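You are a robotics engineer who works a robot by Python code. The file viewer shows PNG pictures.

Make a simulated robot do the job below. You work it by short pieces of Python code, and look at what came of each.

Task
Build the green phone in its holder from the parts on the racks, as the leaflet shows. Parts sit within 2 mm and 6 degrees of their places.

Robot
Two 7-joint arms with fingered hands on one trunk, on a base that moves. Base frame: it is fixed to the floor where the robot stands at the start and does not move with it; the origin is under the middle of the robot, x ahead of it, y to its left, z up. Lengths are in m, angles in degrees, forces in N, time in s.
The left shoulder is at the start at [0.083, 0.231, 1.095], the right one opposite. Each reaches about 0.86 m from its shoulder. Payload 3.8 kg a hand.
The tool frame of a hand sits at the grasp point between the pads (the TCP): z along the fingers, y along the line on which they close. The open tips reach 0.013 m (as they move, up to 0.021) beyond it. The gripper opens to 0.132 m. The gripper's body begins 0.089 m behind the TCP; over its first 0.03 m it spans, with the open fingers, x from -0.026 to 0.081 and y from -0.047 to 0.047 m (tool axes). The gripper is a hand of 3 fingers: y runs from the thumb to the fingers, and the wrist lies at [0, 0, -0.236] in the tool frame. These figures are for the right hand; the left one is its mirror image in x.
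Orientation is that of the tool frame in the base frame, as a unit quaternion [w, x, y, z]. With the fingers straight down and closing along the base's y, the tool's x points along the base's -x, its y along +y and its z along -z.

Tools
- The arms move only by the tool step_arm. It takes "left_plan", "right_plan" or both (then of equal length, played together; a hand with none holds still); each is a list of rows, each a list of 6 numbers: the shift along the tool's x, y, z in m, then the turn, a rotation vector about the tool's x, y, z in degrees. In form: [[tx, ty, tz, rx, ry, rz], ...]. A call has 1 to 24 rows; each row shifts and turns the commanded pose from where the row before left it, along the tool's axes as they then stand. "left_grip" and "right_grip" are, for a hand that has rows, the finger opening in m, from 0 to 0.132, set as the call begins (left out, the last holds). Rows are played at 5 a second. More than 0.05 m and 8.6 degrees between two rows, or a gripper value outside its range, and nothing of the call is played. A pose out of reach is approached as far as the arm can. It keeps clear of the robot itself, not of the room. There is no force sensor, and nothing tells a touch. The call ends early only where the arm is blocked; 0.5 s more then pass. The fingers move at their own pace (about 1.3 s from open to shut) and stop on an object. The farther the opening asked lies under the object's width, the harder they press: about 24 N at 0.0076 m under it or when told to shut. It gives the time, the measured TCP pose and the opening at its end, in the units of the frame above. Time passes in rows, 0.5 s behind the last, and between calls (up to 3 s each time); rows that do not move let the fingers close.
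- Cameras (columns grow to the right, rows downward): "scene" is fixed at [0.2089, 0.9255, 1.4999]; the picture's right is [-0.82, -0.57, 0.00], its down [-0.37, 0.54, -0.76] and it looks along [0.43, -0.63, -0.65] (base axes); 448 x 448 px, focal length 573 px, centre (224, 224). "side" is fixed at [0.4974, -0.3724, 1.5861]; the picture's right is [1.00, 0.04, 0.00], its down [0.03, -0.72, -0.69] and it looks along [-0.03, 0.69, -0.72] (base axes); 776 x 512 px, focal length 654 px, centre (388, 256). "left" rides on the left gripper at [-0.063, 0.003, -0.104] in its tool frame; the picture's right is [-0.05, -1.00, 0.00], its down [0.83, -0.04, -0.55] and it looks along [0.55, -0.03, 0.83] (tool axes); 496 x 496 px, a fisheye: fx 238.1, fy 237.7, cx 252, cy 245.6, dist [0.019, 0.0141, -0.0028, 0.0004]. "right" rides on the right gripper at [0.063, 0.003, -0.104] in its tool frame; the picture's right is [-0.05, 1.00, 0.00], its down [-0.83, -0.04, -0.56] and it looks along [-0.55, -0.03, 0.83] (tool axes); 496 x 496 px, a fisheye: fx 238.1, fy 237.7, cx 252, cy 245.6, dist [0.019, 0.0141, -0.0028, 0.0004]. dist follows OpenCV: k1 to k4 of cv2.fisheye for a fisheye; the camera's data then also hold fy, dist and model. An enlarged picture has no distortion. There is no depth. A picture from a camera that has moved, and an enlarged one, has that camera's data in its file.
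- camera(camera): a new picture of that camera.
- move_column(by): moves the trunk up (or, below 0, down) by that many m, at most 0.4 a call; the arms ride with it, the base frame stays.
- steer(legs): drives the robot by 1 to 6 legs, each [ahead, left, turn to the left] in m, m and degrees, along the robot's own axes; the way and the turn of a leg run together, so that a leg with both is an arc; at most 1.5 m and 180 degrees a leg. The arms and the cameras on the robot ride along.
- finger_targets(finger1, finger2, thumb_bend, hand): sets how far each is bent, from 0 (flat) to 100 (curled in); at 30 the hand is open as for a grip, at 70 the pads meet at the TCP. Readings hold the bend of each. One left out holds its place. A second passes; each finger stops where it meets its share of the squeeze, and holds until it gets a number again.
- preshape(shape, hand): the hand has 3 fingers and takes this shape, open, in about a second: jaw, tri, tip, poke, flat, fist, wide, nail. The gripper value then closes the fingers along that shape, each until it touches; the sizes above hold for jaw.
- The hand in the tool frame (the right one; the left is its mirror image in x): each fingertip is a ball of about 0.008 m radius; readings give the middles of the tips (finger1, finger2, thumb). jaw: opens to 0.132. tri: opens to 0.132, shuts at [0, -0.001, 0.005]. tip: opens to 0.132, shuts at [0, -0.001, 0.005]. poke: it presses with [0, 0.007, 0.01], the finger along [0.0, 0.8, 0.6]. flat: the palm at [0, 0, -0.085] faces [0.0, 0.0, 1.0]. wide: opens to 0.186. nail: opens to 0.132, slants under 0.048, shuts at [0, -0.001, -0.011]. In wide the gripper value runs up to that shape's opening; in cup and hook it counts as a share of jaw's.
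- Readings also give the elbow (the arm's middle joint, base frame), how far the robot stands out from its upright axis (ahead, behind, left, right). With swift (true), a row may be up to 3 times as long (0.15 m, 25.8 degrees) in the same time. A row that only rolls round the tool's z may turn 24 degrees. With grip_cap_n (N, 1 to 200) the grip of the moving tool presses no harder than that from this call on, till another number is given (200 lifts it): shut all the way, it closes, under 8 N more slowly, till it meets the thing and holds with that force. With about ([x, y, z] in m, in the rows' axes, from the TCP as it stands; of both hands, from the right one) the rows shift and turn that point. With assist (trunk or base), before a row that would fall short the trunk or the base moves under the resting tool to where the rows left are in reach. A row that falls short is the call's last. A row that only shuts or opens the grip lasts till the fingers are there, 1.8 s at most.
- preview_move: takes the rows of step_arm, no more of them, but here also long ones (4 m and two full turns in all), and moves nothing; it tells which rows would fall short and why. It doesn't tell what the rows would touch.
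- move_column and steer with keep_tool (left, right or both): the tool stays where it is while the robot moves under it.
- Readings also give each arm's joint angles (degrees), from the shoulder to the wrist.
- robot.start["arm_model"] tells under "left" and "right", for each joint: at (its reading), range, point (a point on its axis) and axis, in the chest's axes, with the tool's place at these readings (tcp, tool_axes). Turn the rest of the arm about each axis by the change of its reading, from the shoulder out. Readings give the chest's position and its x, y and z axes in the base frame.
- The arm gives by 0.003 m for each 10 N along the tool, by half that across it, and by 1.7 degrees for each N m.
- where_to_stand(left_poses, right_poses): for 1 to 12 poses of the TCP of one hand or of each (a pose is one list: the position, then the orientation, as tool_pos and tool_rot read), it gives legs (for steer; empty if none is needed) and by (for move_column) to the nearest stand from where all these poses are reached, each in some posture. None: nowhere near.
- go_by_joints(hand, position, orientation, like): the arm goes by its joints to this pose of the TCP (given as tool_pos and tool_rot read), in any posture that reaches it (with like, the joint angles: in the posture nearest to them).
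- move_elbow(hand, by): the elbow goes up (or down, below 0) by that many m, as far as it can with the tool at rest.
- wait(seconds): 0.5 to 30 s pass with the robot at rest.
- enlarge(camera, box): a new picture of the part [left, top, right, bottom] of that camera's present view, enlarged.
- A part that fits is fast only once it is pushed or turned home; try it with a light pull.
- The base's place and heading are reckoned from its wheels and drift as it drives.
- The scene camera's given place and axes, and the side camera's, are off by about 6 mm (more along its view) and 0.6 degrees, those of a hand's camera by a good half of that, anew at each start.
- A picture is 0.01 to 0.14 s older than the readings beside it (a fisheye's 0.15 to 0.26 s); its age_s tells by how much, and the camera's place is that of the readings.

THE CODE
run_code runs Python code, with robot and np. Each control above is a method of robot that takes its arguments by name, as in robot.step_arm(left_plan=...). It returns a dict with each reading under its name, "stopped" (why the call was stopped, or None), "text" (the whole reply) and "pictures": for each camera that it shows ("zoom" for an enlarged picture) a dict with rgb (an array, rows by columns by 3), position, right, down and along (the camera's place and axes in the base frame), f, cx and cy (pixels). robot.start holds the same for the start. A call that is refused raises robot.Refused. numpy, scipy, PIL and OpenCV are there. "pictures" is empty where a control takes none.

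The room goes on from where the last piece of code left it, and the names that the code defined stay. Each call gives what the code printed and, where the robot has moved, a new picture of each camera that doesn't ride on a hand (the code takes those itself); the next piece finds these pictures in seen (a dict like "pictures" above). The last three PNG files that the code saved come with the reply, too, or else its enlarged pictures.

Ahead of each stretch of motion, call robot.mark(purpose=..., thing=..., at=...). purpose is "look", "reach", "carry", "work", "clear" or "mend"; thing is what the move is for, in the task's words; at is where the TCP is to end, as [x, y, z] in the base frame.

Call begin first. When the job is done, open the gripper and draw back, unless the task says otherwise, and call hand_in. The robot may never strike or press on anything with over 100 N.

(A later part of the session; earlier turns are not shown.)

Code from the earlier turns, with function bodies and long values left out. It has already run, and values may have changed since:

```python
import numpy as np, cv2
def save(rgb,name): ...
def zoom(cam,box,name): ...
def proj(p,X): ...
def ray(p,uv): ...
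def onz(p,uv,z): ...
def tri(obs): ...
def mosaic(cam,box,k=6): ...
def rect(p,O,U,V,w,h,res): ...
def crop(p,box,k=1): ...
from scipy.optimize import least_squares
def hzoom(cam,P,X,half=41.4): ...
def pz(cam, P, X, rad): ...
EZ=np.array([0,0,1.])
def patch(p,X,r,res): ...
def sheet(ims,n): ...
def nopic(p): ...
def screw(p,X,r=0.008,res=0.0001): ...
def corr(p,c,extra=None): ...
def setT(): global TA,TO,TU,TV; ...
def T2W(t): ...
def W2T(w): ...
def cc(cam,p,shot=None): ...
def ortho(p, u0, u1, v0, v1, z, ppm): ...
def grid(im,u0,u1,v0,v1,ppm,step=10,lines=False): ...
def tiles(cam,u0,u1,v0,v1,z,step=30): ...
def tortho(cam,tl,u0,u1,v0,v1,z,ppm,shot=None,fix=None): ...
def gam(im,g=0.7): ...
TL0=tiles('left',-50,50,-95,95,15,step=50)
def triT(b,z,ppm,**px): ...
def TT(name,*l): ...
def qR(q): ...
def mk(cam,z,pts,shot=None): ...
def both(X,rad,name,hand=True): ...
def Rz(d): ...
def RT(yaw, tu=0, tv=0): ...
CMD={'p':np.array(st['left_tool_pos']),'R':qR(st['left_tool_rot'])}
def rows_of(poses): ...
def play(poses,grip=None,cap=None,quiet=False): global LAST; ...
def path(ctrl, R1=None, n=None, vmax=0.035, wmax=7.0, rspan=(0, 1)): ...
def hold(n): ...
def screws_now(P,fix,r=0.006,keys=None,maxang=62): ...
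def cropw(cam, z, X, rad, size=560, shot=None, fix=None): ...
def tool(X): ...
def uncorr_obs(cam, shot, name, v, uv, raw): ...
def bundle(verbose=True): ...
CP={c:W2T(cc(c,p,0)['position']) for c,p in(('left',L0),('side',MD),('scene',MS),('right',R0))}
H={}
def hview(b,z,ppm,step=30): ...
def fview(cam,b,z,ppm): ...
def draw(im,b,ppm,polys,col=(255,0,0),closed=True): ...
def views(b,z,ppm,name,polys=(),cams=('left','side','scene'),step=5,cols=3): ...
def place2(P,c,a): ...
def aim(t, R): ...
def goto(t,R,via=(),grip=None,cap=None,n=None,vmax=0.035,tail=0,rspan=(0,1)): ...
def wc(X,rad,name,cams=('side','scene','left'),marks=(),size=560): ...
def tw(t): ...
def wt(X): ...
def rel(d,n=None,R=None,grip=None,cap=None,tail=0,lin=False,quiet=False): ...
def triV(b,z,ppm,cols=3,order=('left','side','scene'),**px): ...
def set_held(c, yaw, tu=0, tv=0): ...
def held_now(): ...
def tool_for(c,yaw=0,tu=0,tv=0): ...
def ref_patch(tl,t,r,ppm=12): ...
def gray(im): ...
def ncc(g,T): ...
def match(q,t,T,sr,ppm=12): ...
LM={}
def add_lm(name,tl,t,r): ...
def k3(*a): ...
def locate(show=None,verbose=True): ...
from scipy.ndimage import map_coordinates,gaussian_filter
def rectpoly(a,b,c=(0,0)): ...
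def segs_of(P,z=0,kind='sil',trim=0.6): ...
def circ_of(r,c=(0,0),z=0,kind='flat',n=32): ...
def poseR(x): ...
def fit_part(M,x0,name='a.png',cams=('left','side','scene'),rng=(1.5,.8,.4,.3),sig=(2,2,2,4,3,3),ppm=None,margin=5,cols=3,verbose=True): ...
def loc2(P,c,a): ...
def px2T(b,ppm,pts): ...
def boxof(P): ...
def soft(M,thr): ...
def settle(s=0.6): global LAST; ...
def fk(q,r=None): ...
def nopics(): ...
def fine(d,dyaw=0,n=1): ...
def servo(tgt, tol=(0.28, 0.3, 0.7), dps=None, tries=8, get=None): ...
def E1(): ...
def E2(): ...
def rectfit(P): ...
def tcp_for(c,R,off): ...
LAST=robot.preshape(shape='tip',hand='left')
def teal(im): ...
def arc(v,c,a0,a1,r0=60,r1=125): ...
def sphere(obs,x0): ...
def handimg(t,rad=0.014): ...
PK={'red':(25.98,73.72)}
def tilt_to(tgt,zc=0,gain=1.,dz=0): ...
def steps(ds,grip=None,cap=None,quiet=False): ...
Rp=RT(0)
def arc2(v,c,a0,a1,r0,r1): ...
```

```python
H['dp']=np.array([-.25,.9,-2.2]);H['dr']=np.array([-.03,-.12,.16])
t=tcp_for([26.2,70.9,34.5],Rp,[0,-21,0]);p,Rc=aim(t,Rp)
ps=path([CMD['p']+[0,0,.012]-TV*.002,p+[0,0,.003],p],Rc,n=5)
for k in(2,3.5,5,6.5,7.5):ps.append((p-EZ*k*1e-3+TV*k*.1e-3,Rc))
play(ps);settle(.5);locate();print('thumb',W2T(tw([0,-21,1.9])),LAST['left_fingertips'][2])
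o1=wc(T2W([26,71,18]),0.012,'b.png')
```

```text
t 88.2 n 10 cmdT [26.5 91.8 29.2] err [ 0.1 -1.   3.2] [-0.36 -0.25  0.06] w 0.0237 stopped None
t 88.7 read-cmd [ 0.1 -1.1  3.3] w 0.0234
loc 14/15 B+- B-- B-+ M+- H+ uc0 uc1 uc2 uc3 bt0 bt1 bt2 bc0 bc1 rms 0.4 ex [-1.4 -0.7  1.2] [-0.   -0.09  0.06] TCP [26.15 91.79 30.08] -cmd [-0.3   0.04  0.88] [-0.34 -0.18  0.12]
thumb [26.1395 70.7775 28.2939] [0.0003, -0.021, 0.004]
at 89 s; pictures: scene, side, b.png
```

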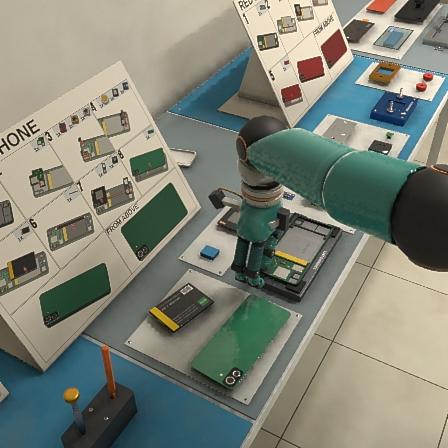

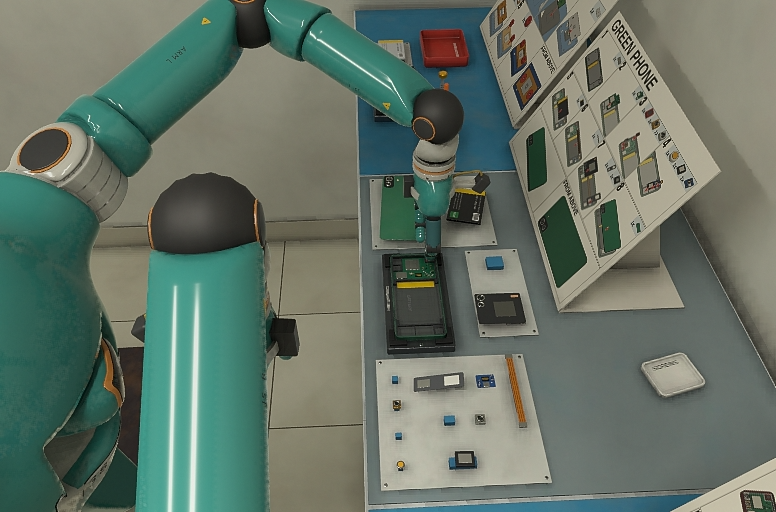

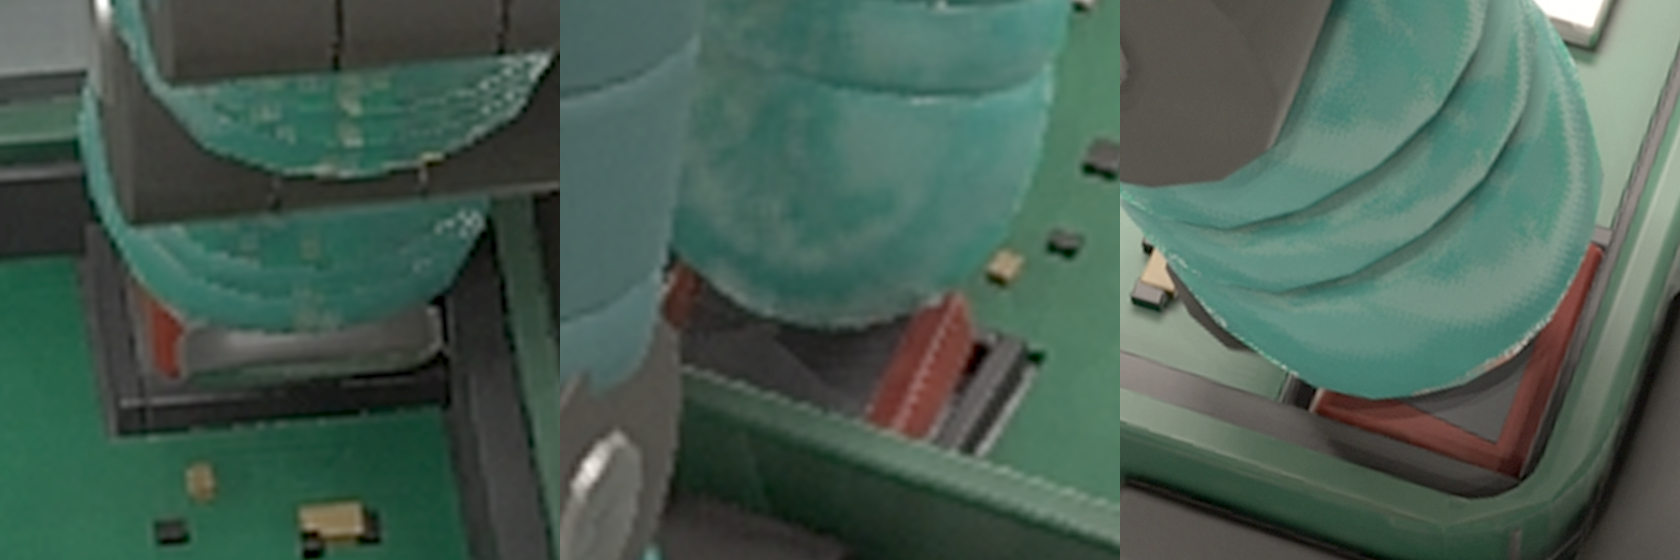

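```python
steps([(0,.6,-1.2),(0,.6,-1.2),(0,.6,-1.2)]);settle(.5);locate();print('thumb',W2T(tw([0,-21,1.9])),LAST['left_fingertips'][2])
o1=wc(T2W([26,71,18]),0.012,'b.png')
```

```text
t 89.8 n 3 cmdT [26.5 93.5 25.6] err [ 0.3 -2.7  6.8] [-0.59 -0.26  0.06] w 0.0253 stopped None
t 90.3 read-cmd [-0.5 -0.9  5.1] w 0.0242
loc 14/15 B+- B-- B-+ M+- H+ uc0 uc1 uc2 uc3 bt0 bt1 bt2 bc0 bc1 rms 0.4 ex [0.2 1.1 0.5] [0.02 0.   0.22] TCP [26.27 92.07 29.02] -cmd [-0.18 -1.48  3.42] [-0.66 -0.34  0.07]
thumb [26.2403 71.049  27.3536] [0.0001, -0.0219, 0.004]
at 90 s; pictures: scene, side, b.png
```

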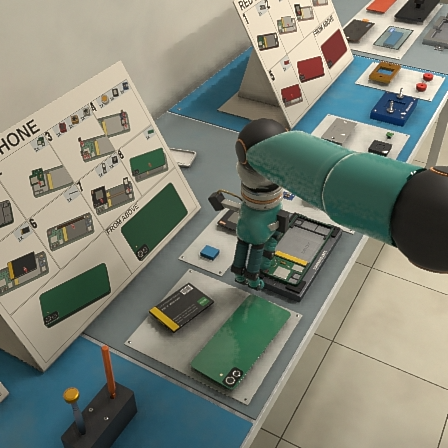

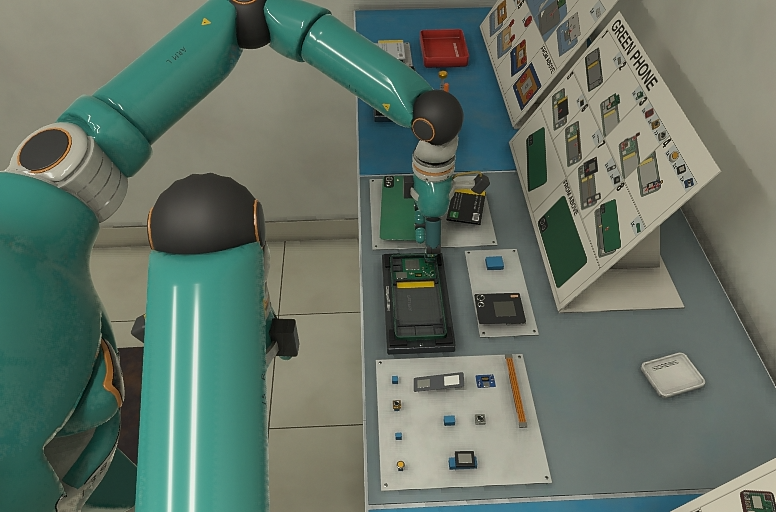

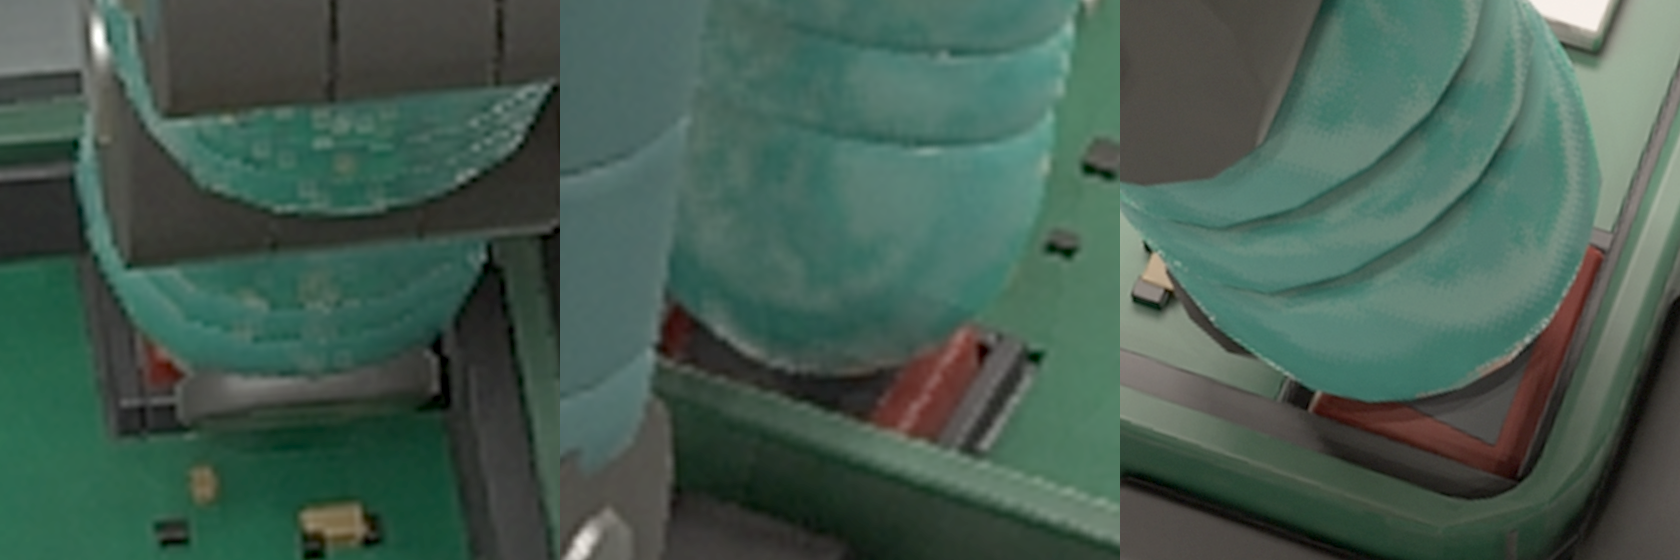

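```python
robot.mark(purpose='clear',thing='red earpiece',at=[float(a) for a in T2W([22,75,50])])
p,Rc=aim([18,70,50],Rp);ps=path([CMD['p']+[0,0,.025]-TV*.003,p],Rc,n=5);play(ps);settle(.5);locate()
RED=rectpoly(12.4,9.0);MRED=np.vstack([segs_of(RED,trim=.8),segs_of(rectpoly(9.3,6.1),0,'flat')])
x=fit_part(MRED,np.r_[26.4,73.8,16.4,0,-3,0],sig=(1,1,1,4,10,3),rng=(.8,.5,.3))
```

```text
t 91.7 n 5 cmdT [18.2 71.5 46.6] err [ 1.6 -1.4  0.3] [-0.2   0.19  0.09] w 0.0229 stopped None
t 92.2 read-cmd [ 1.6 -1.2  0.3] w 0.0229
loc 15/17 B+- B-- B-+ M+- H+ M-- uc0 uc1 uc2 uc3 bt0 bt1 bt2 bc0 bc1 rms 0.5 ex [-0.9 -1.   2.9] [ 0.   -0.03  0.01] TCP [17.79 71.84 44.66] -cmd [-0.39  0.36 -1.92] [-0.07  0.09  0.09]
fit [26.4  73.58 16.18 -0.71 -1.2  -1.16] ['left 44/50', 'side 16/23', 'scene 7/13']
at 92 s; pictures: scene, side, a.png
```

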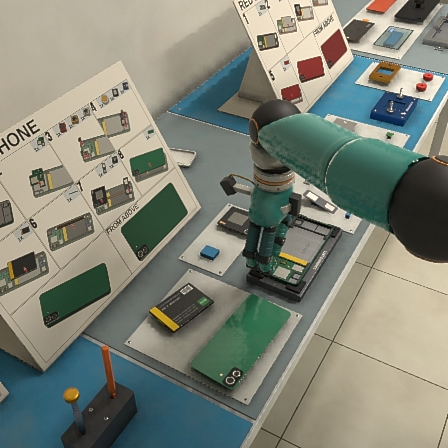

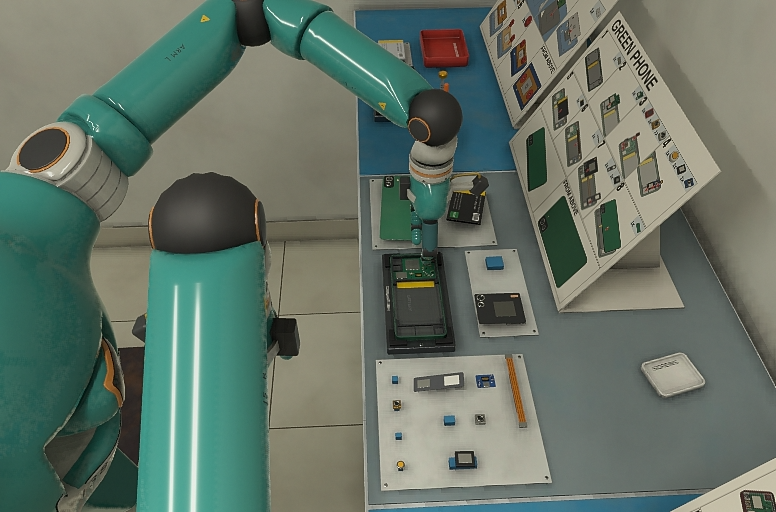

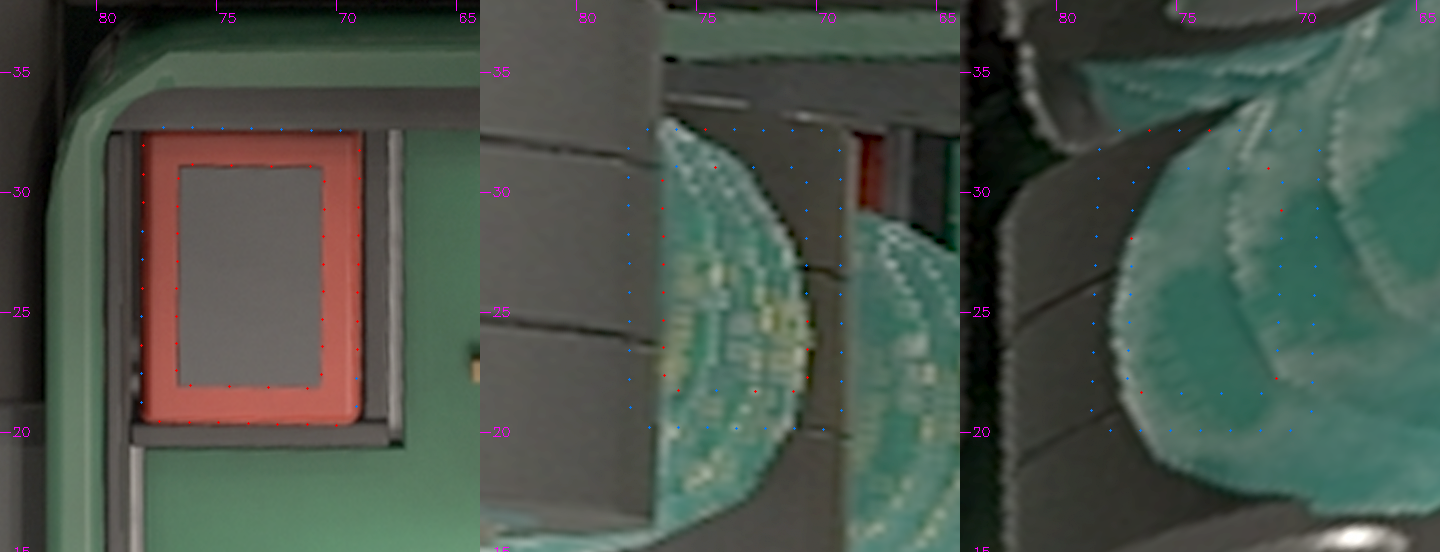

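```python
b=(-40,-12,48,84);im=hview(b,15.0,22,step=14);i2=fview('side',b,15.0,22);i3=fview('scene',b,15.0,22)
i0=gam(tortho('left',TL0,*b,15,22,0))
save(sheet([grid(gam(a,.8),*b,22,2) for a in(im,i2,i3,i0)],2),'a.png');print(CP['left'])
```

```text
[ 77.7412  70.9601 147.8223]
at 92 s; pictures: a.png
```

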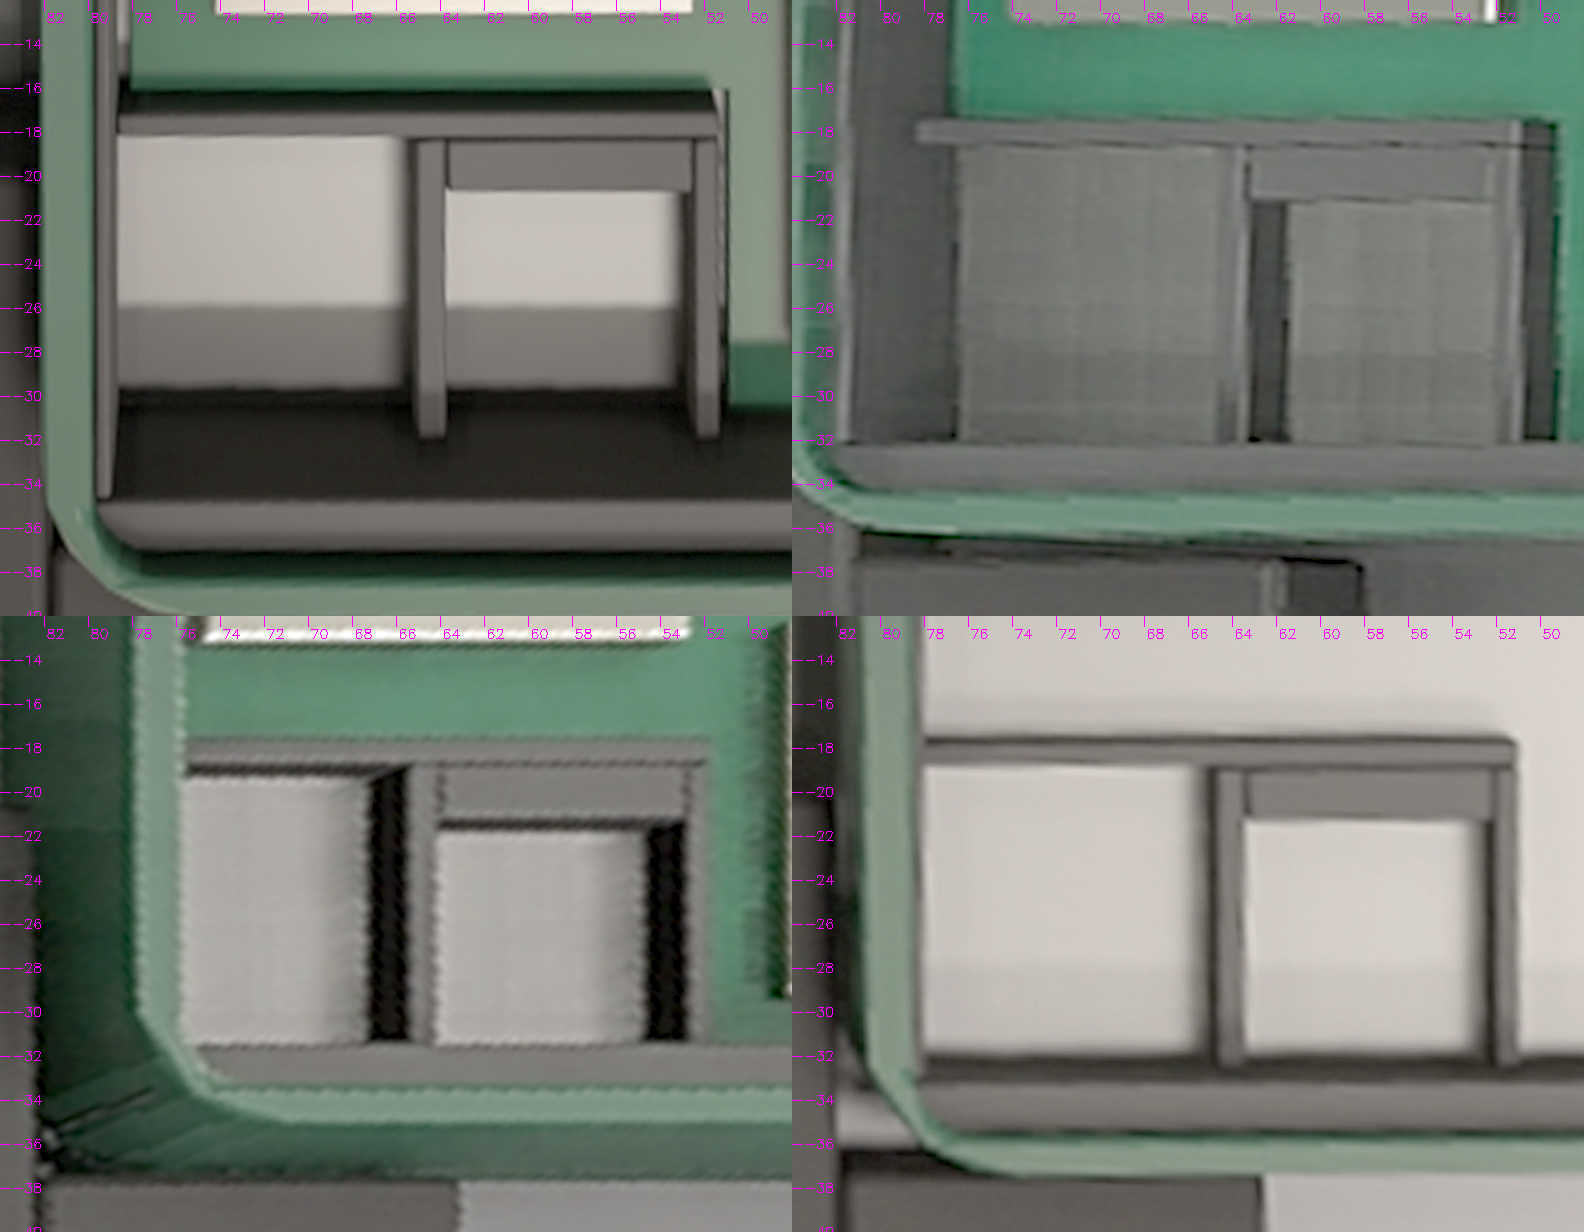

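```python
PK['silver']=(-25.35,71.78);PK['gold']=(-26.6,58.15)
for k in('bat0','bat1','bat2','blk0'):LM.pop(k,None)
cg=np.array([-40.22,-182.95]);ag=-0.9;GAM=15
Rg=RT(ag+GAM);t=tcp_for([cg[0],cg[1],23.7],Rg,[-6.3,-2.9,0]);print(t)
robot.mark(purpose='reach',thing='gold camera',at=[float(a) for a in T2W(t)])
H['dp']=np.array([0.1,-0.5,-1.9]);H['dr']=np.array([.04,-.1,.2])
p,Rc=aim(t,Rg);ps=path([CMD['p']+[0,-.05,.02],p+[0,0,.06],p+[0,0,.03],p],Rc,vmax=0.03)
play(ps,grip=0.008);settle(.6);print(LAST['left_fingertips']);locate()
GOLD=rectpoly(10.45,10.45);MGOLD=np.vstack([segs_of(GOLD,trim=.8)])
ims=views((-52,-28,-195,-171),11.9,22,'a.png',[place2(GOLD,cg,ag)],step=2);print(wt(T2W([*cg,11.9])))
oa=wc(T2W([*cg,12]),0.02,'b.png')
```

```text
[ -47.0367 -181.6721   23.7   ]
t 95.6 n 15 cmdT [ -47.1 -181.2   25.6] err [ 0.8  0.  -0.1] [-0.23  0.21  0.41] w 0.0093 stopped None
t 96.2 read-cmd [0.6 0.  0.1] w 0.0093
[[-0.0123, 0.0119, 0.0051], [0.0113, 0.0122, 0.0047], [0.0003, -0.0128, 0.0044]]
loc 4/4 S+- H- txt4 txt5 rms 0.3 ex [0.2 0.4 2.1] [-0.02 -0.01  0.06] TCP [ -48.22 -182.52   24.2 ] -cmd [-1.08 -1.35 -1.4 ] [-0.26  0.    0.26]
[-7.7 -2.3 12.3]
at 96 s; pictures: scene, side, a.png, b.png
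```

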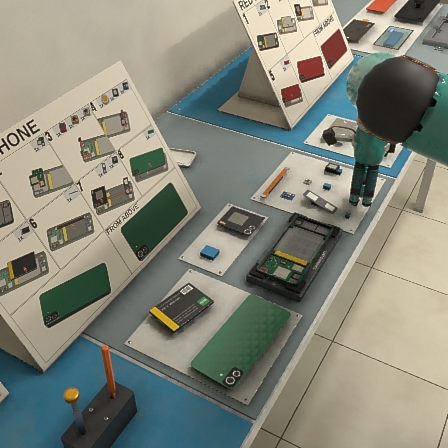

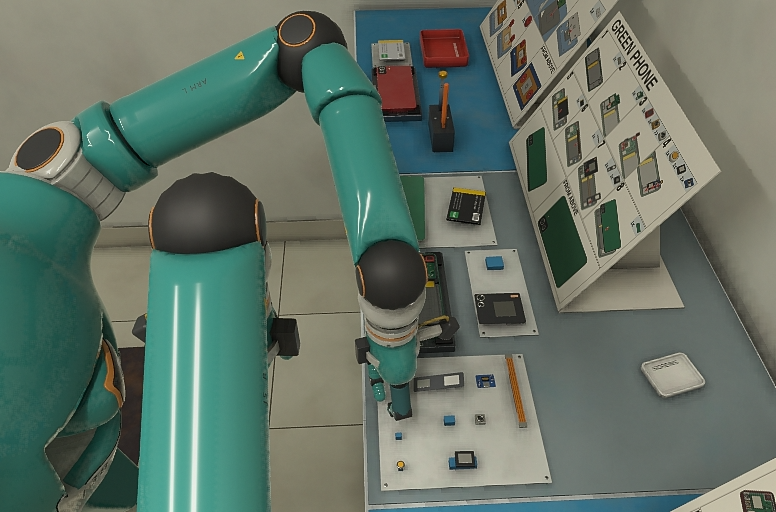

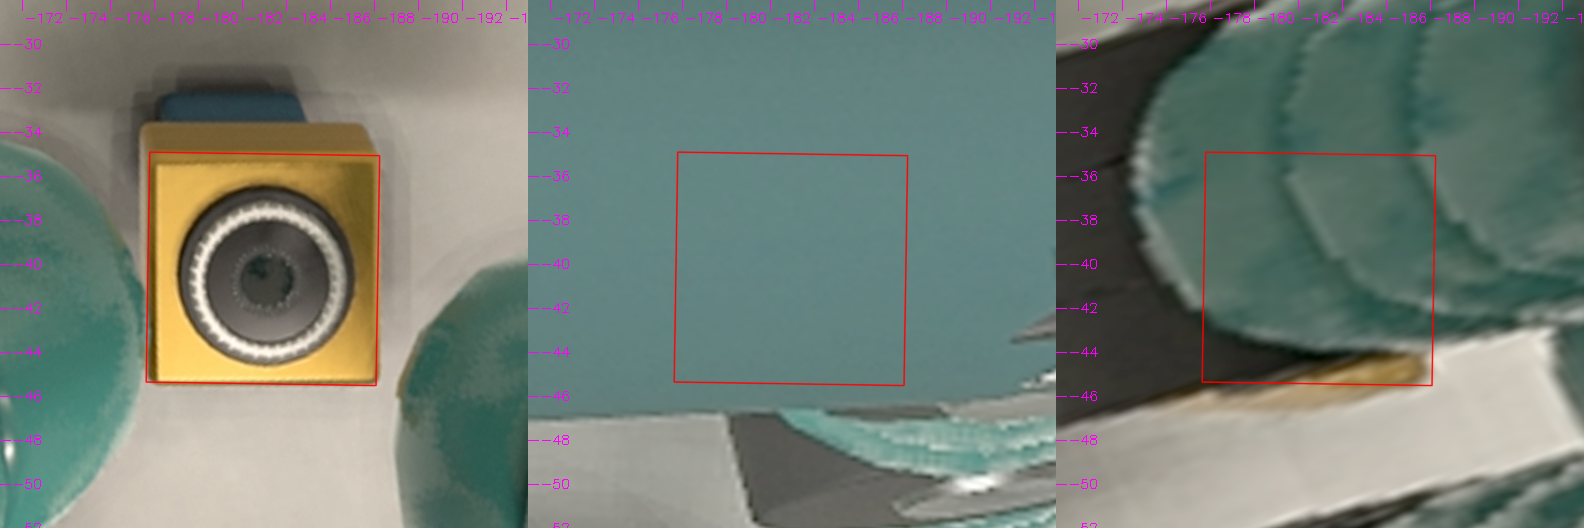

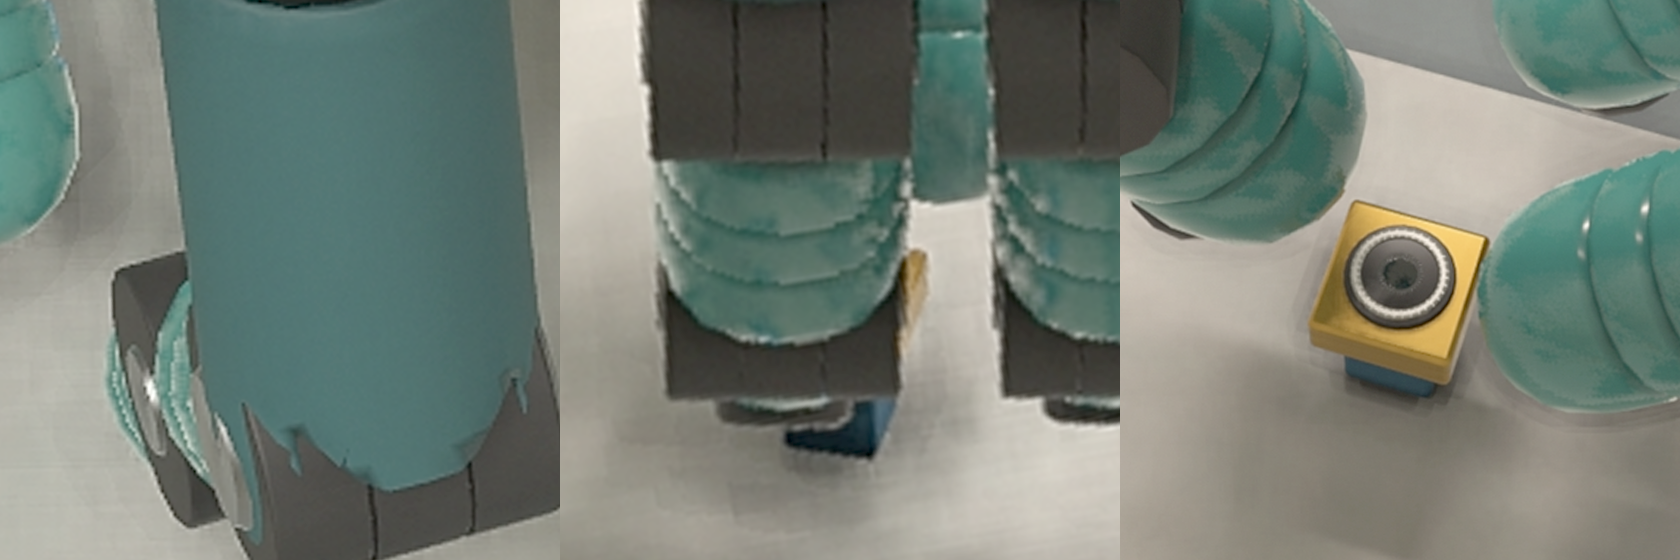

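```python
fine([0.8,0.6,-0.6]);w=wt(T2W([*cg,11.9]));print(w)
if abs(w[0]+6.3)<1 and abs(w[1]+2.9)<1.2 and 10.7<w[2]<12.1:
    play(hold(1),grip=0.0,cap=5);settle(.6);print(LAST['left_fingertips']);locate()
ims=views((-52,-28,-195,-171),11.9,22,'a.png',[place2(GOLD,cg,ag)],step=2,cams=('left','scene'))
```

```text
t 97.4 read-cmd [-1.3 -0.5  0.3] w 0.0093
ask [ 0.8  0.6 -0.6  0.   0.   0. ] got [ 0.92  0.61 -1.01  0.02  0.07  0.  ] n 5 dp [-0.97 -1.33 -1.82] ex [0.4 1.4 1.3]
[-6.7 -2.7 11.3]
t 98.3 n 1 cmdT [ -46.3 -180.6   25. ] err [-1.3 -0.6  0.6] [-0.2  -0.02  0.41] w 0.0002 stopped None
t 98.9 read-cmd [-1.3 -0.7  0.6] w 0.0002
[[-0.0119, 0.0072, 0.0059], [0.0121, 0.0038, 0.0042], [-0.0007, -0.0061, 0.0045]]
loc 5/5 S+- H- txt4 txt5 lc0 rms 0.3 ex [0.4 1.3 1.4] [-0.02 -0.   -0.01] TCP [ -47.3  -182.04   23.42] -cmd [-0.96 -1.47 -1.58] [-0.26  0.05  0.25]
at 99 s; pictures: scene, side, a.png
```

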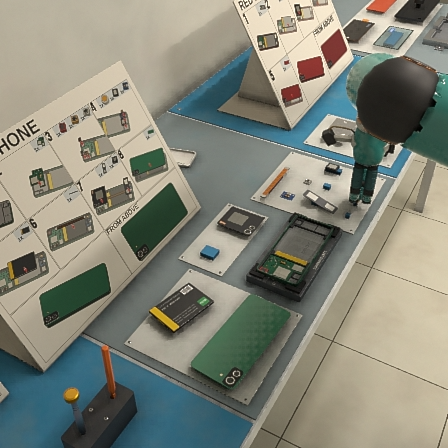

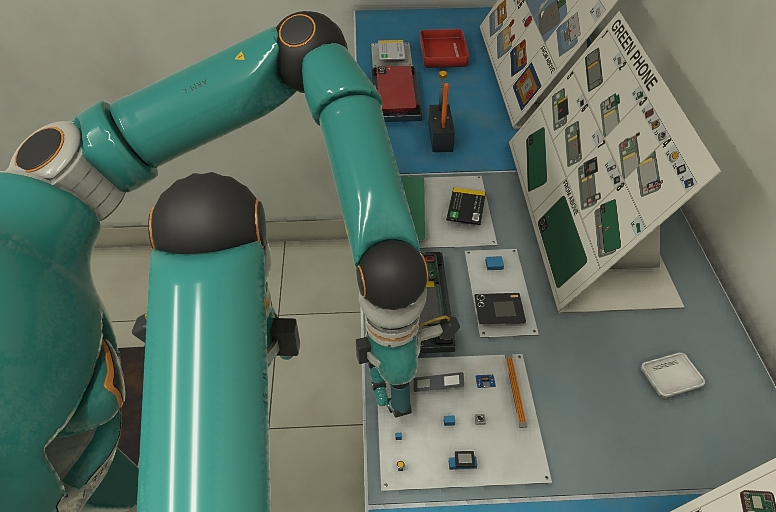

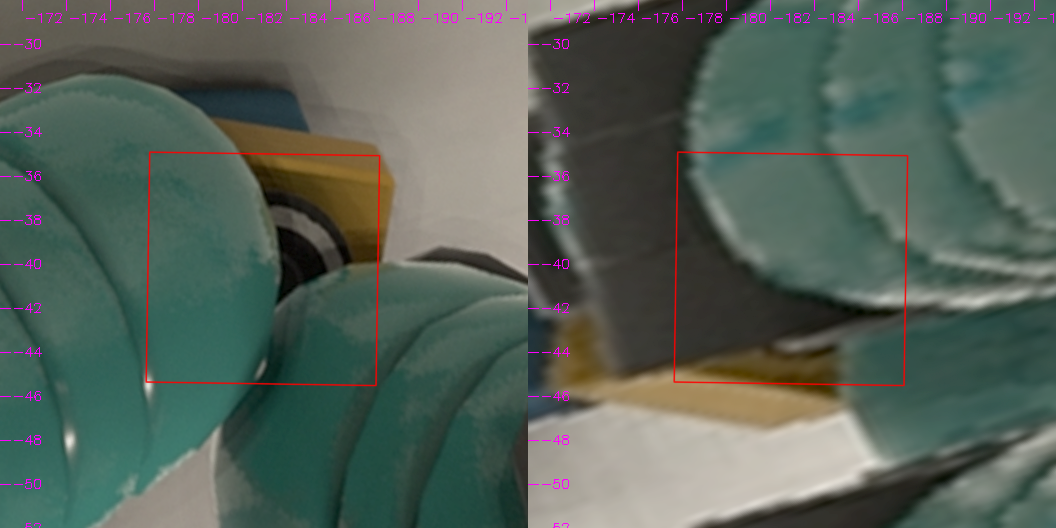

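```python
robot.mark(purpose='carry',thing='gold camera',at=list(T2W([-33,58,33])))
steps([(0,0,1.5),(0,0,3.5),(0,0,6),(0,0,8)])
settle(0.6);locate()
print(LAST['left_width'],{k:v for k,v in LAST.items() if 'left' in k and 'tip' in k})
X=tw([-6.3,-2.9,11.3]);print(W2T(X))
o=wc(X,0.018,'a.png')
nopics()
```

```text
t 100.1 n 4 cmdT [ -46.3 -180.6   44. ] err [ 0.7 -0.2  1.2] [-0.21  0.09  0.41] w 0.0002 stopped None
t 100.7 read-cmd [ 0.9 -0.2  1.2] w 0.0002
loc 9/9 S+- S-- H- txt1 txt2 txt3 txt4 txt5 lc0 rms 0.5 ex [ 0.7 -0.7  2. ] [-0.03 -0.1  -0.01] TCP [ -46.54 -181.45   43.43] -cmd [-0.2  -0.88 -0.57] [-0.22  0.04  0.27]
0.0002 {'left_fingertips': [[-0.0119, 0.0072, 0.0059], [0.0121, 0.0038, 0.0042], [-0.0007, -0.0061, 0.0045]]}
[ -39.744  -182.7744   32.1165]
at 101 s; pictures: scene, side, a.png, dot.png
```

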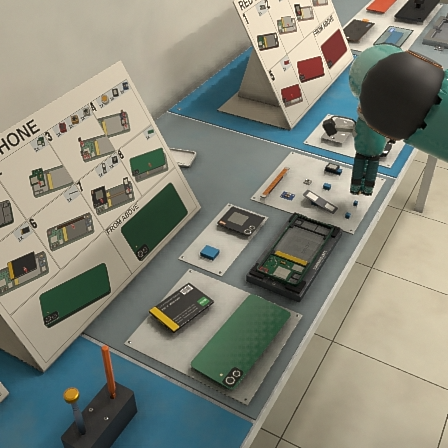

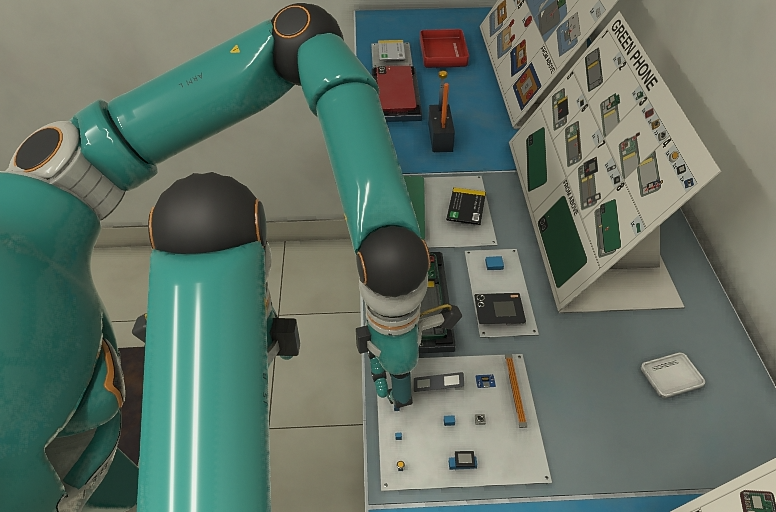

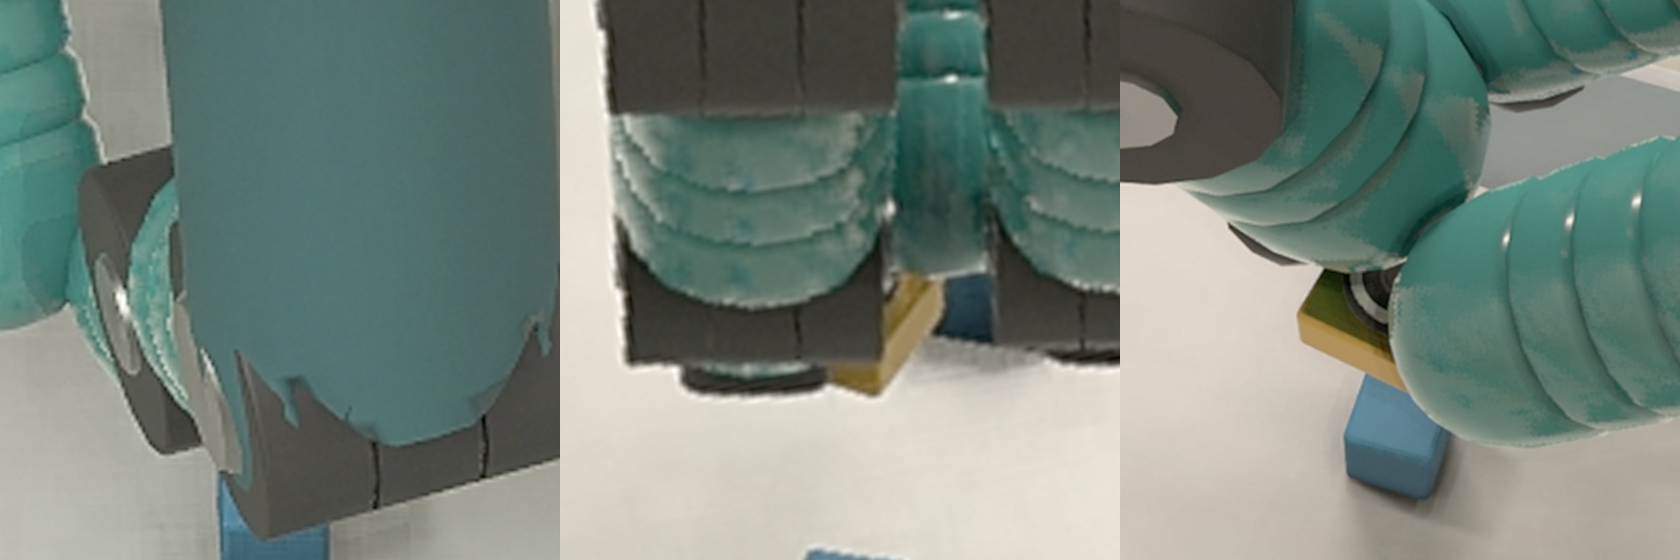

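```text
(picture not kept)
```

```python
c0=np.array([-39.7,-182.4]);z=32.0
b=(-52,-28,-195,-171)
def sq(c,a,s=10.45): return place2(rectpoly(s,s),c,a)
ims=views(b,z,24,'a.png',polys=[sq(c0,-9.5)],cams=('left','scene'),cols=2)
nopics()
```

```text
at 101 s; pictures: a.png, dot.png
```

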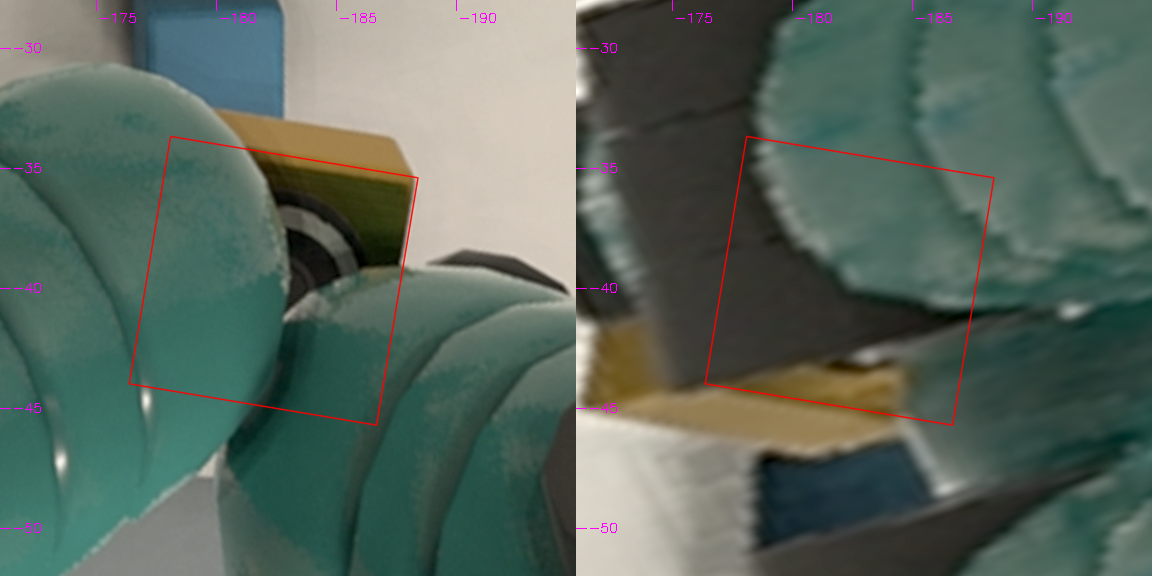

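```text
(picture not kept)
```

```python
def box_edges(a,b,t):
    # name -> (P0,P1); top z=0, bottom z=-t
    E={}
    for zn,zz in (('t',0),('b',-t)):
        E[zn+'+u']=([a/2,-b/2,zz],[a/2,b/2,zz]);E[zn+'-u']=([-a/2,-b/2,zz],[-a/2,b/2,zz])
        E[zn+'+v']=([-a/2,b/2,zz],[a/2,b/2,zz]);E[zn+'-v']=([-a/2,-b/2,zz],[a/2,-b/2,zz])
    for su,nu in((1,'+u'),(-1,'-u')):
        for sv,nv in((1,'+v'),(-1,'-v')):E[nu+nv]=([su*a/2,sv*b/2,0],[su*a/2,sv*b/2,-t])
    return {k:np.array(v,float) for k,v in E.items()}
def opix(c,P,b,z,ppm):
    P=np.atleast_2d(P);C=CP[c];q=C[:2]+(P[:,:2]-C[:2])*((C[2]-z)/(C[2]-P[:,2]))[:,None]
    return np.stack([(b[3]-q[:,1])*ppm-.5,(b[1]-q[:,0])*ppm-.5],-1)
def snap(im,p,n,rg=5):
    g=gaussian_filter(im.astype(np.float32),(1.2,1.2,0));s=np.arange(-rg,rg+.01,.25);tg=np.array([-n[1],n[0]]);prof=0
    for dt in range(-6,7,2):
        xy=p+n*s[:,None]+tg*dt;prof=prof+np.stack([map_coordinates(g[...,k],[xy[:,1],xy[:,0]],order=1,mode='nearest') for k in range(3)],-1)/7
    gr=np.linalg.norm(np.gradient(prof,axis=0),axis=1);return p+n*s[gr.argmax()]
def wire_fit(E,obs,x0,b,z,ppm,name='a.png',sig=(3,3,3,5,4,4),rg=5,circles=()):
    cams=list(obs);IM={c:(hview(b,z,ppm) if c=='left' else fview(c,b,z,ppm)) for c in cams};x0=np.array(x0,float)
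    def ed(c,k,x): return opix(c,E[k]@poseR(x).T+x[:3],b,z,ppm)
    O=[]
    for c in cams:
        for k,p in obs[c]:
            e=ed(c,k,x0);d=(e[1]-e[0])/np.linalg.norm(e[1]-e[0]);O.append((c,k,snap(IM[c],np.array(p,float),np.array([-d[1],d[0]]),rg) if rg else np.array(p,float)))
    def res(x):
        o=[]
        for c,k,p in O:
            e=ed(c,k,x);d=(e[1]-e[0])/np.linalg.norm(e[1]-e[0]);o.append(((p-e[0])@np.array([-d[1],d[0]]))/ppm/(.06 if c=='left' else .1))
        return np.array(o)
    r=least_squares(lambda x:np.r_[res(x),(x-x0)/np.array(sig)],x0,loss='soft_l1',f_scale=1.5);x=r.x
    sd=np.sqrt(np.diag(np.linalg.inv(r.jac.T@r.jac)));print('fit',x.round(2),'sd',sd.round(2),'res',res(x).round(1))
    ims=[]
    for c in cams:
        im=grid(IM[c],*b,ppm,5)
        for k in E:
            e=ed(c,k,x);cv2.line(im,tuple(np.round(e[0]*16).astype(int)),tuple(np.round(e[1]*16).astype(int)),(255,0,0) if k[0]=='t' else (0,200,255),1,cv2.LINE_AA,4)
        for (r_,cz) in circles:
            for p in opix(c,circ_of(r_,z=cz)[:,:3]@poseR(x).T+x[:3],b,z,ppm):cv2.circle(im,(int(p[0]),int(p[1])),1,(0,255,0),-1)
        for cc_,k,p in O:
            if cc_==c:cv2.circle(im,(int(round(p[0])),int(round(p[1]))),3,(255,255,0),1)
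        ims.append(im)
    if name:save(sheet(ims,len(ims)),name)
    return x
EG=box_edges(10.45,10.45,4.2)
obs={'left':[('t+u',(265,155)),('t+u',(330,166)),('t+u',(395,178)),('b+u',(230,111)),('b+u',(300,122)),('b+u',(380,135)),('t-v',(411,195)),('t-v',(405,225)),('t-v',(401,255)),('+u-v',(405,155))],
 'scene':[('t-u',(750-576,391)),('t-u',(820-576,403)),('t-u',(885-576,413)),('b-u',(600-576,417)),('b-u',(680-576,430)),('b-u',(735-576,440)),('b-u',(800-576,450)),('b+v',(590-576,370)),('b+v',(594-576,340))]}
xg=wire_fit(EG,obs,[-39.7,-182.4,32,-9.5,0,0],b,z,24,circles=[(3.6,0),(3.6,1)])
nopics()
```

```text
fit [ -39.76 -182.23   32.31   -9.84    2.28   -3.99] sd [0.04 0.05 0.06 0.55 0.94 0.77] res [ 7.1 -0.6 -1.3  1.6  0.2 -0.2 -0.8 -0.5 -0.4  0.5 -2.  -1.4 -0.2  0.3 -0.3  1.6 -0.9  2.2  1.1]
at 101 s; pictures: a.png, dot.png
```

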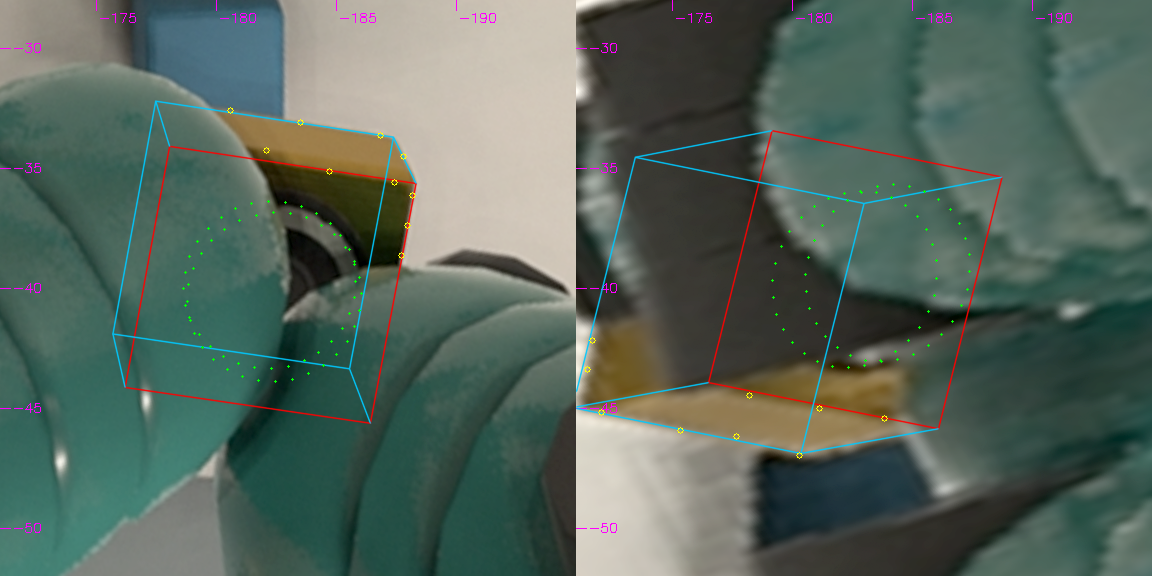

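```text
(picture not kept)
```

```python
obs={'left':[('t+u',(280,161)),('t+u',(330,170)),('t+u',(395,181)),('b+u',(230,111)),('b+u',(300,122)),('b+u',(380,135)),('t-v',(411,195)),('t-v',(405,225)),('t-v',(401,255)),('+u-v',(405,155))],
 'scene':[('t-u',(750-576,391)),('t-u',(820-576,403)),('t-u',(885-576,413)),('b-u',(600-576,417)),('b-u',(680-576,430)),('b-u',(735-576,440)),('b-u',(790-576,449)),('b+v',(590-576,370)),('b+v',(594-576,340)),('-u-v',(850-576,447)),('-u-v',(885-576,440)),('-u+v',(620-576,398)),('-u+v',(660-576,390))]}
for t_ in (3.6,3.9,4.2):
    xg=wire_fit(box_edges(10.45,10.45,t_),obs,[-39.7,-182.4,32,-9.5,0,0],b,z,24,circles=[(3.6,0)],name='a.png' if t_==3.9 else None,rg=4)
bb=(-40,-12,46,84)
views(bb,14.8,16,'b.png',polys=[sq(PK['gold'],-0.3,11.2),place2(rectpoly(13.7,13.45),PK['silver'],-0.3)],cams=('side','scene'),cols=2)
nopics()
```

```text
fit [ -39.8  -182.22   31.95   -9.58    0.05   -4.8 ] sd [0.03 0.05 0.07 0.48 1.26 1.17] res [-1.5 -1.4 -1.2  3.6  2.8  2.8 -0.3  0.   0.2 -0.5  1.7  1.8  2.4 -0.1 -1.1 -0.  -2.8  0.6 -0.6 -2.1 -0.2 -0.8 -0.3]
fit [ -39.8  -182.24   32.14   -9.39    1.25   -4.57] sd [0.03 0.04 0.05 0.41 0.99 0.74] res [-0.6 -0.9 -1.2  3.1  1.6  1.1 -0.5 -0.2 -0.2  0.1  0.3  0.6  1.4  0.2 -0.5  0.5 -2.1  0.8 -0.2 -2.3 -0.5 -0.7 -0.2]
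fit [ -39.81 -182.25   32.32   -9.26    2.08   -4.06] sd [0.03 0.04 0.05 0.38 0.92 0.61] res [ 0.3 -0.3 -1.   2.7  1.  -0.1 -0.7 -0.6 -0.7  0.6 -1.1 -0.6  0.3  0.7  0.   1.6 -1.2  1.4  0.6 -2.3 -0.5 -0.4 -0. ]
at 101 s; pictures: a.png, b.png, dot.png
```

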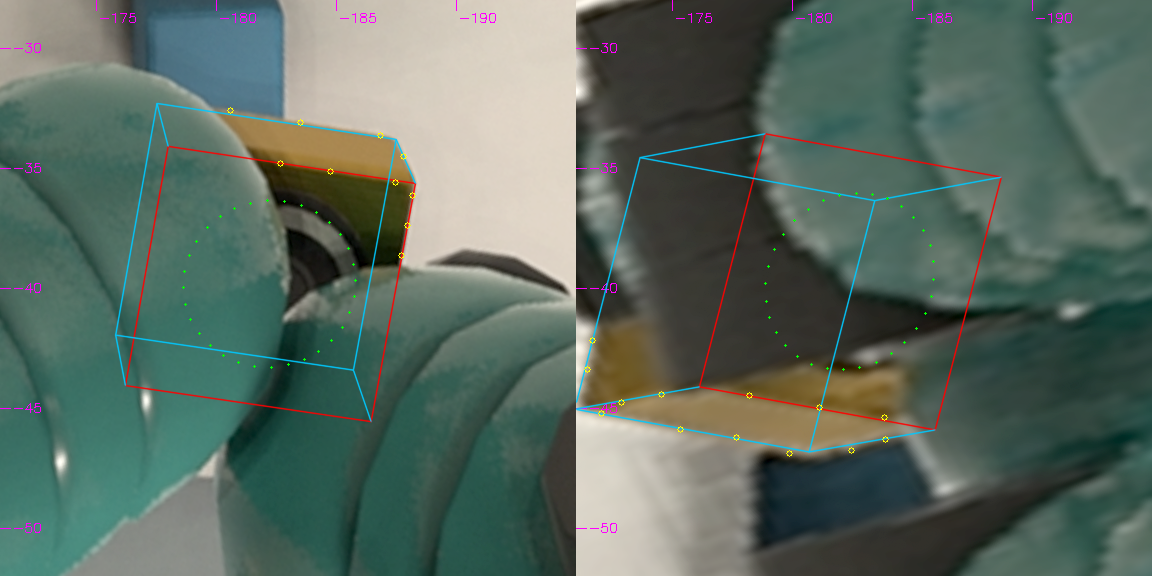

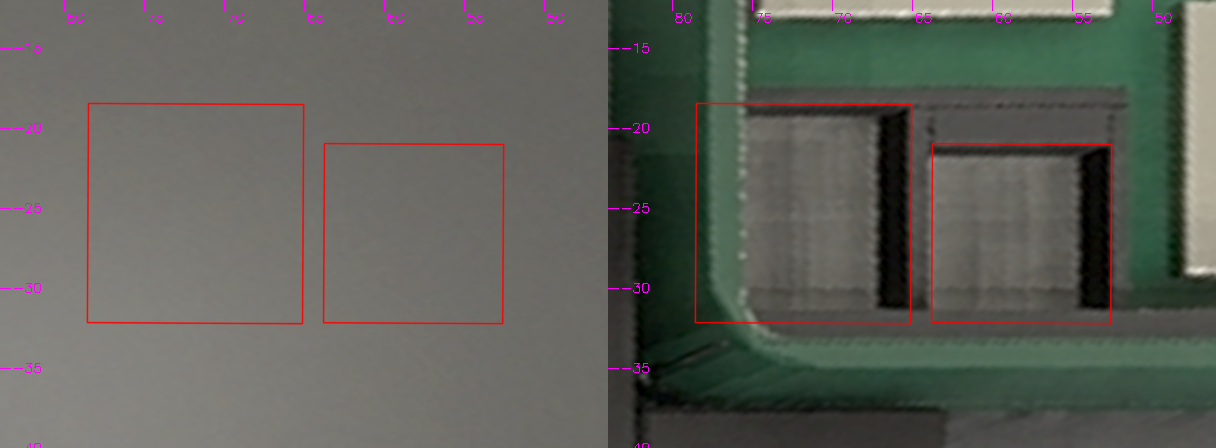

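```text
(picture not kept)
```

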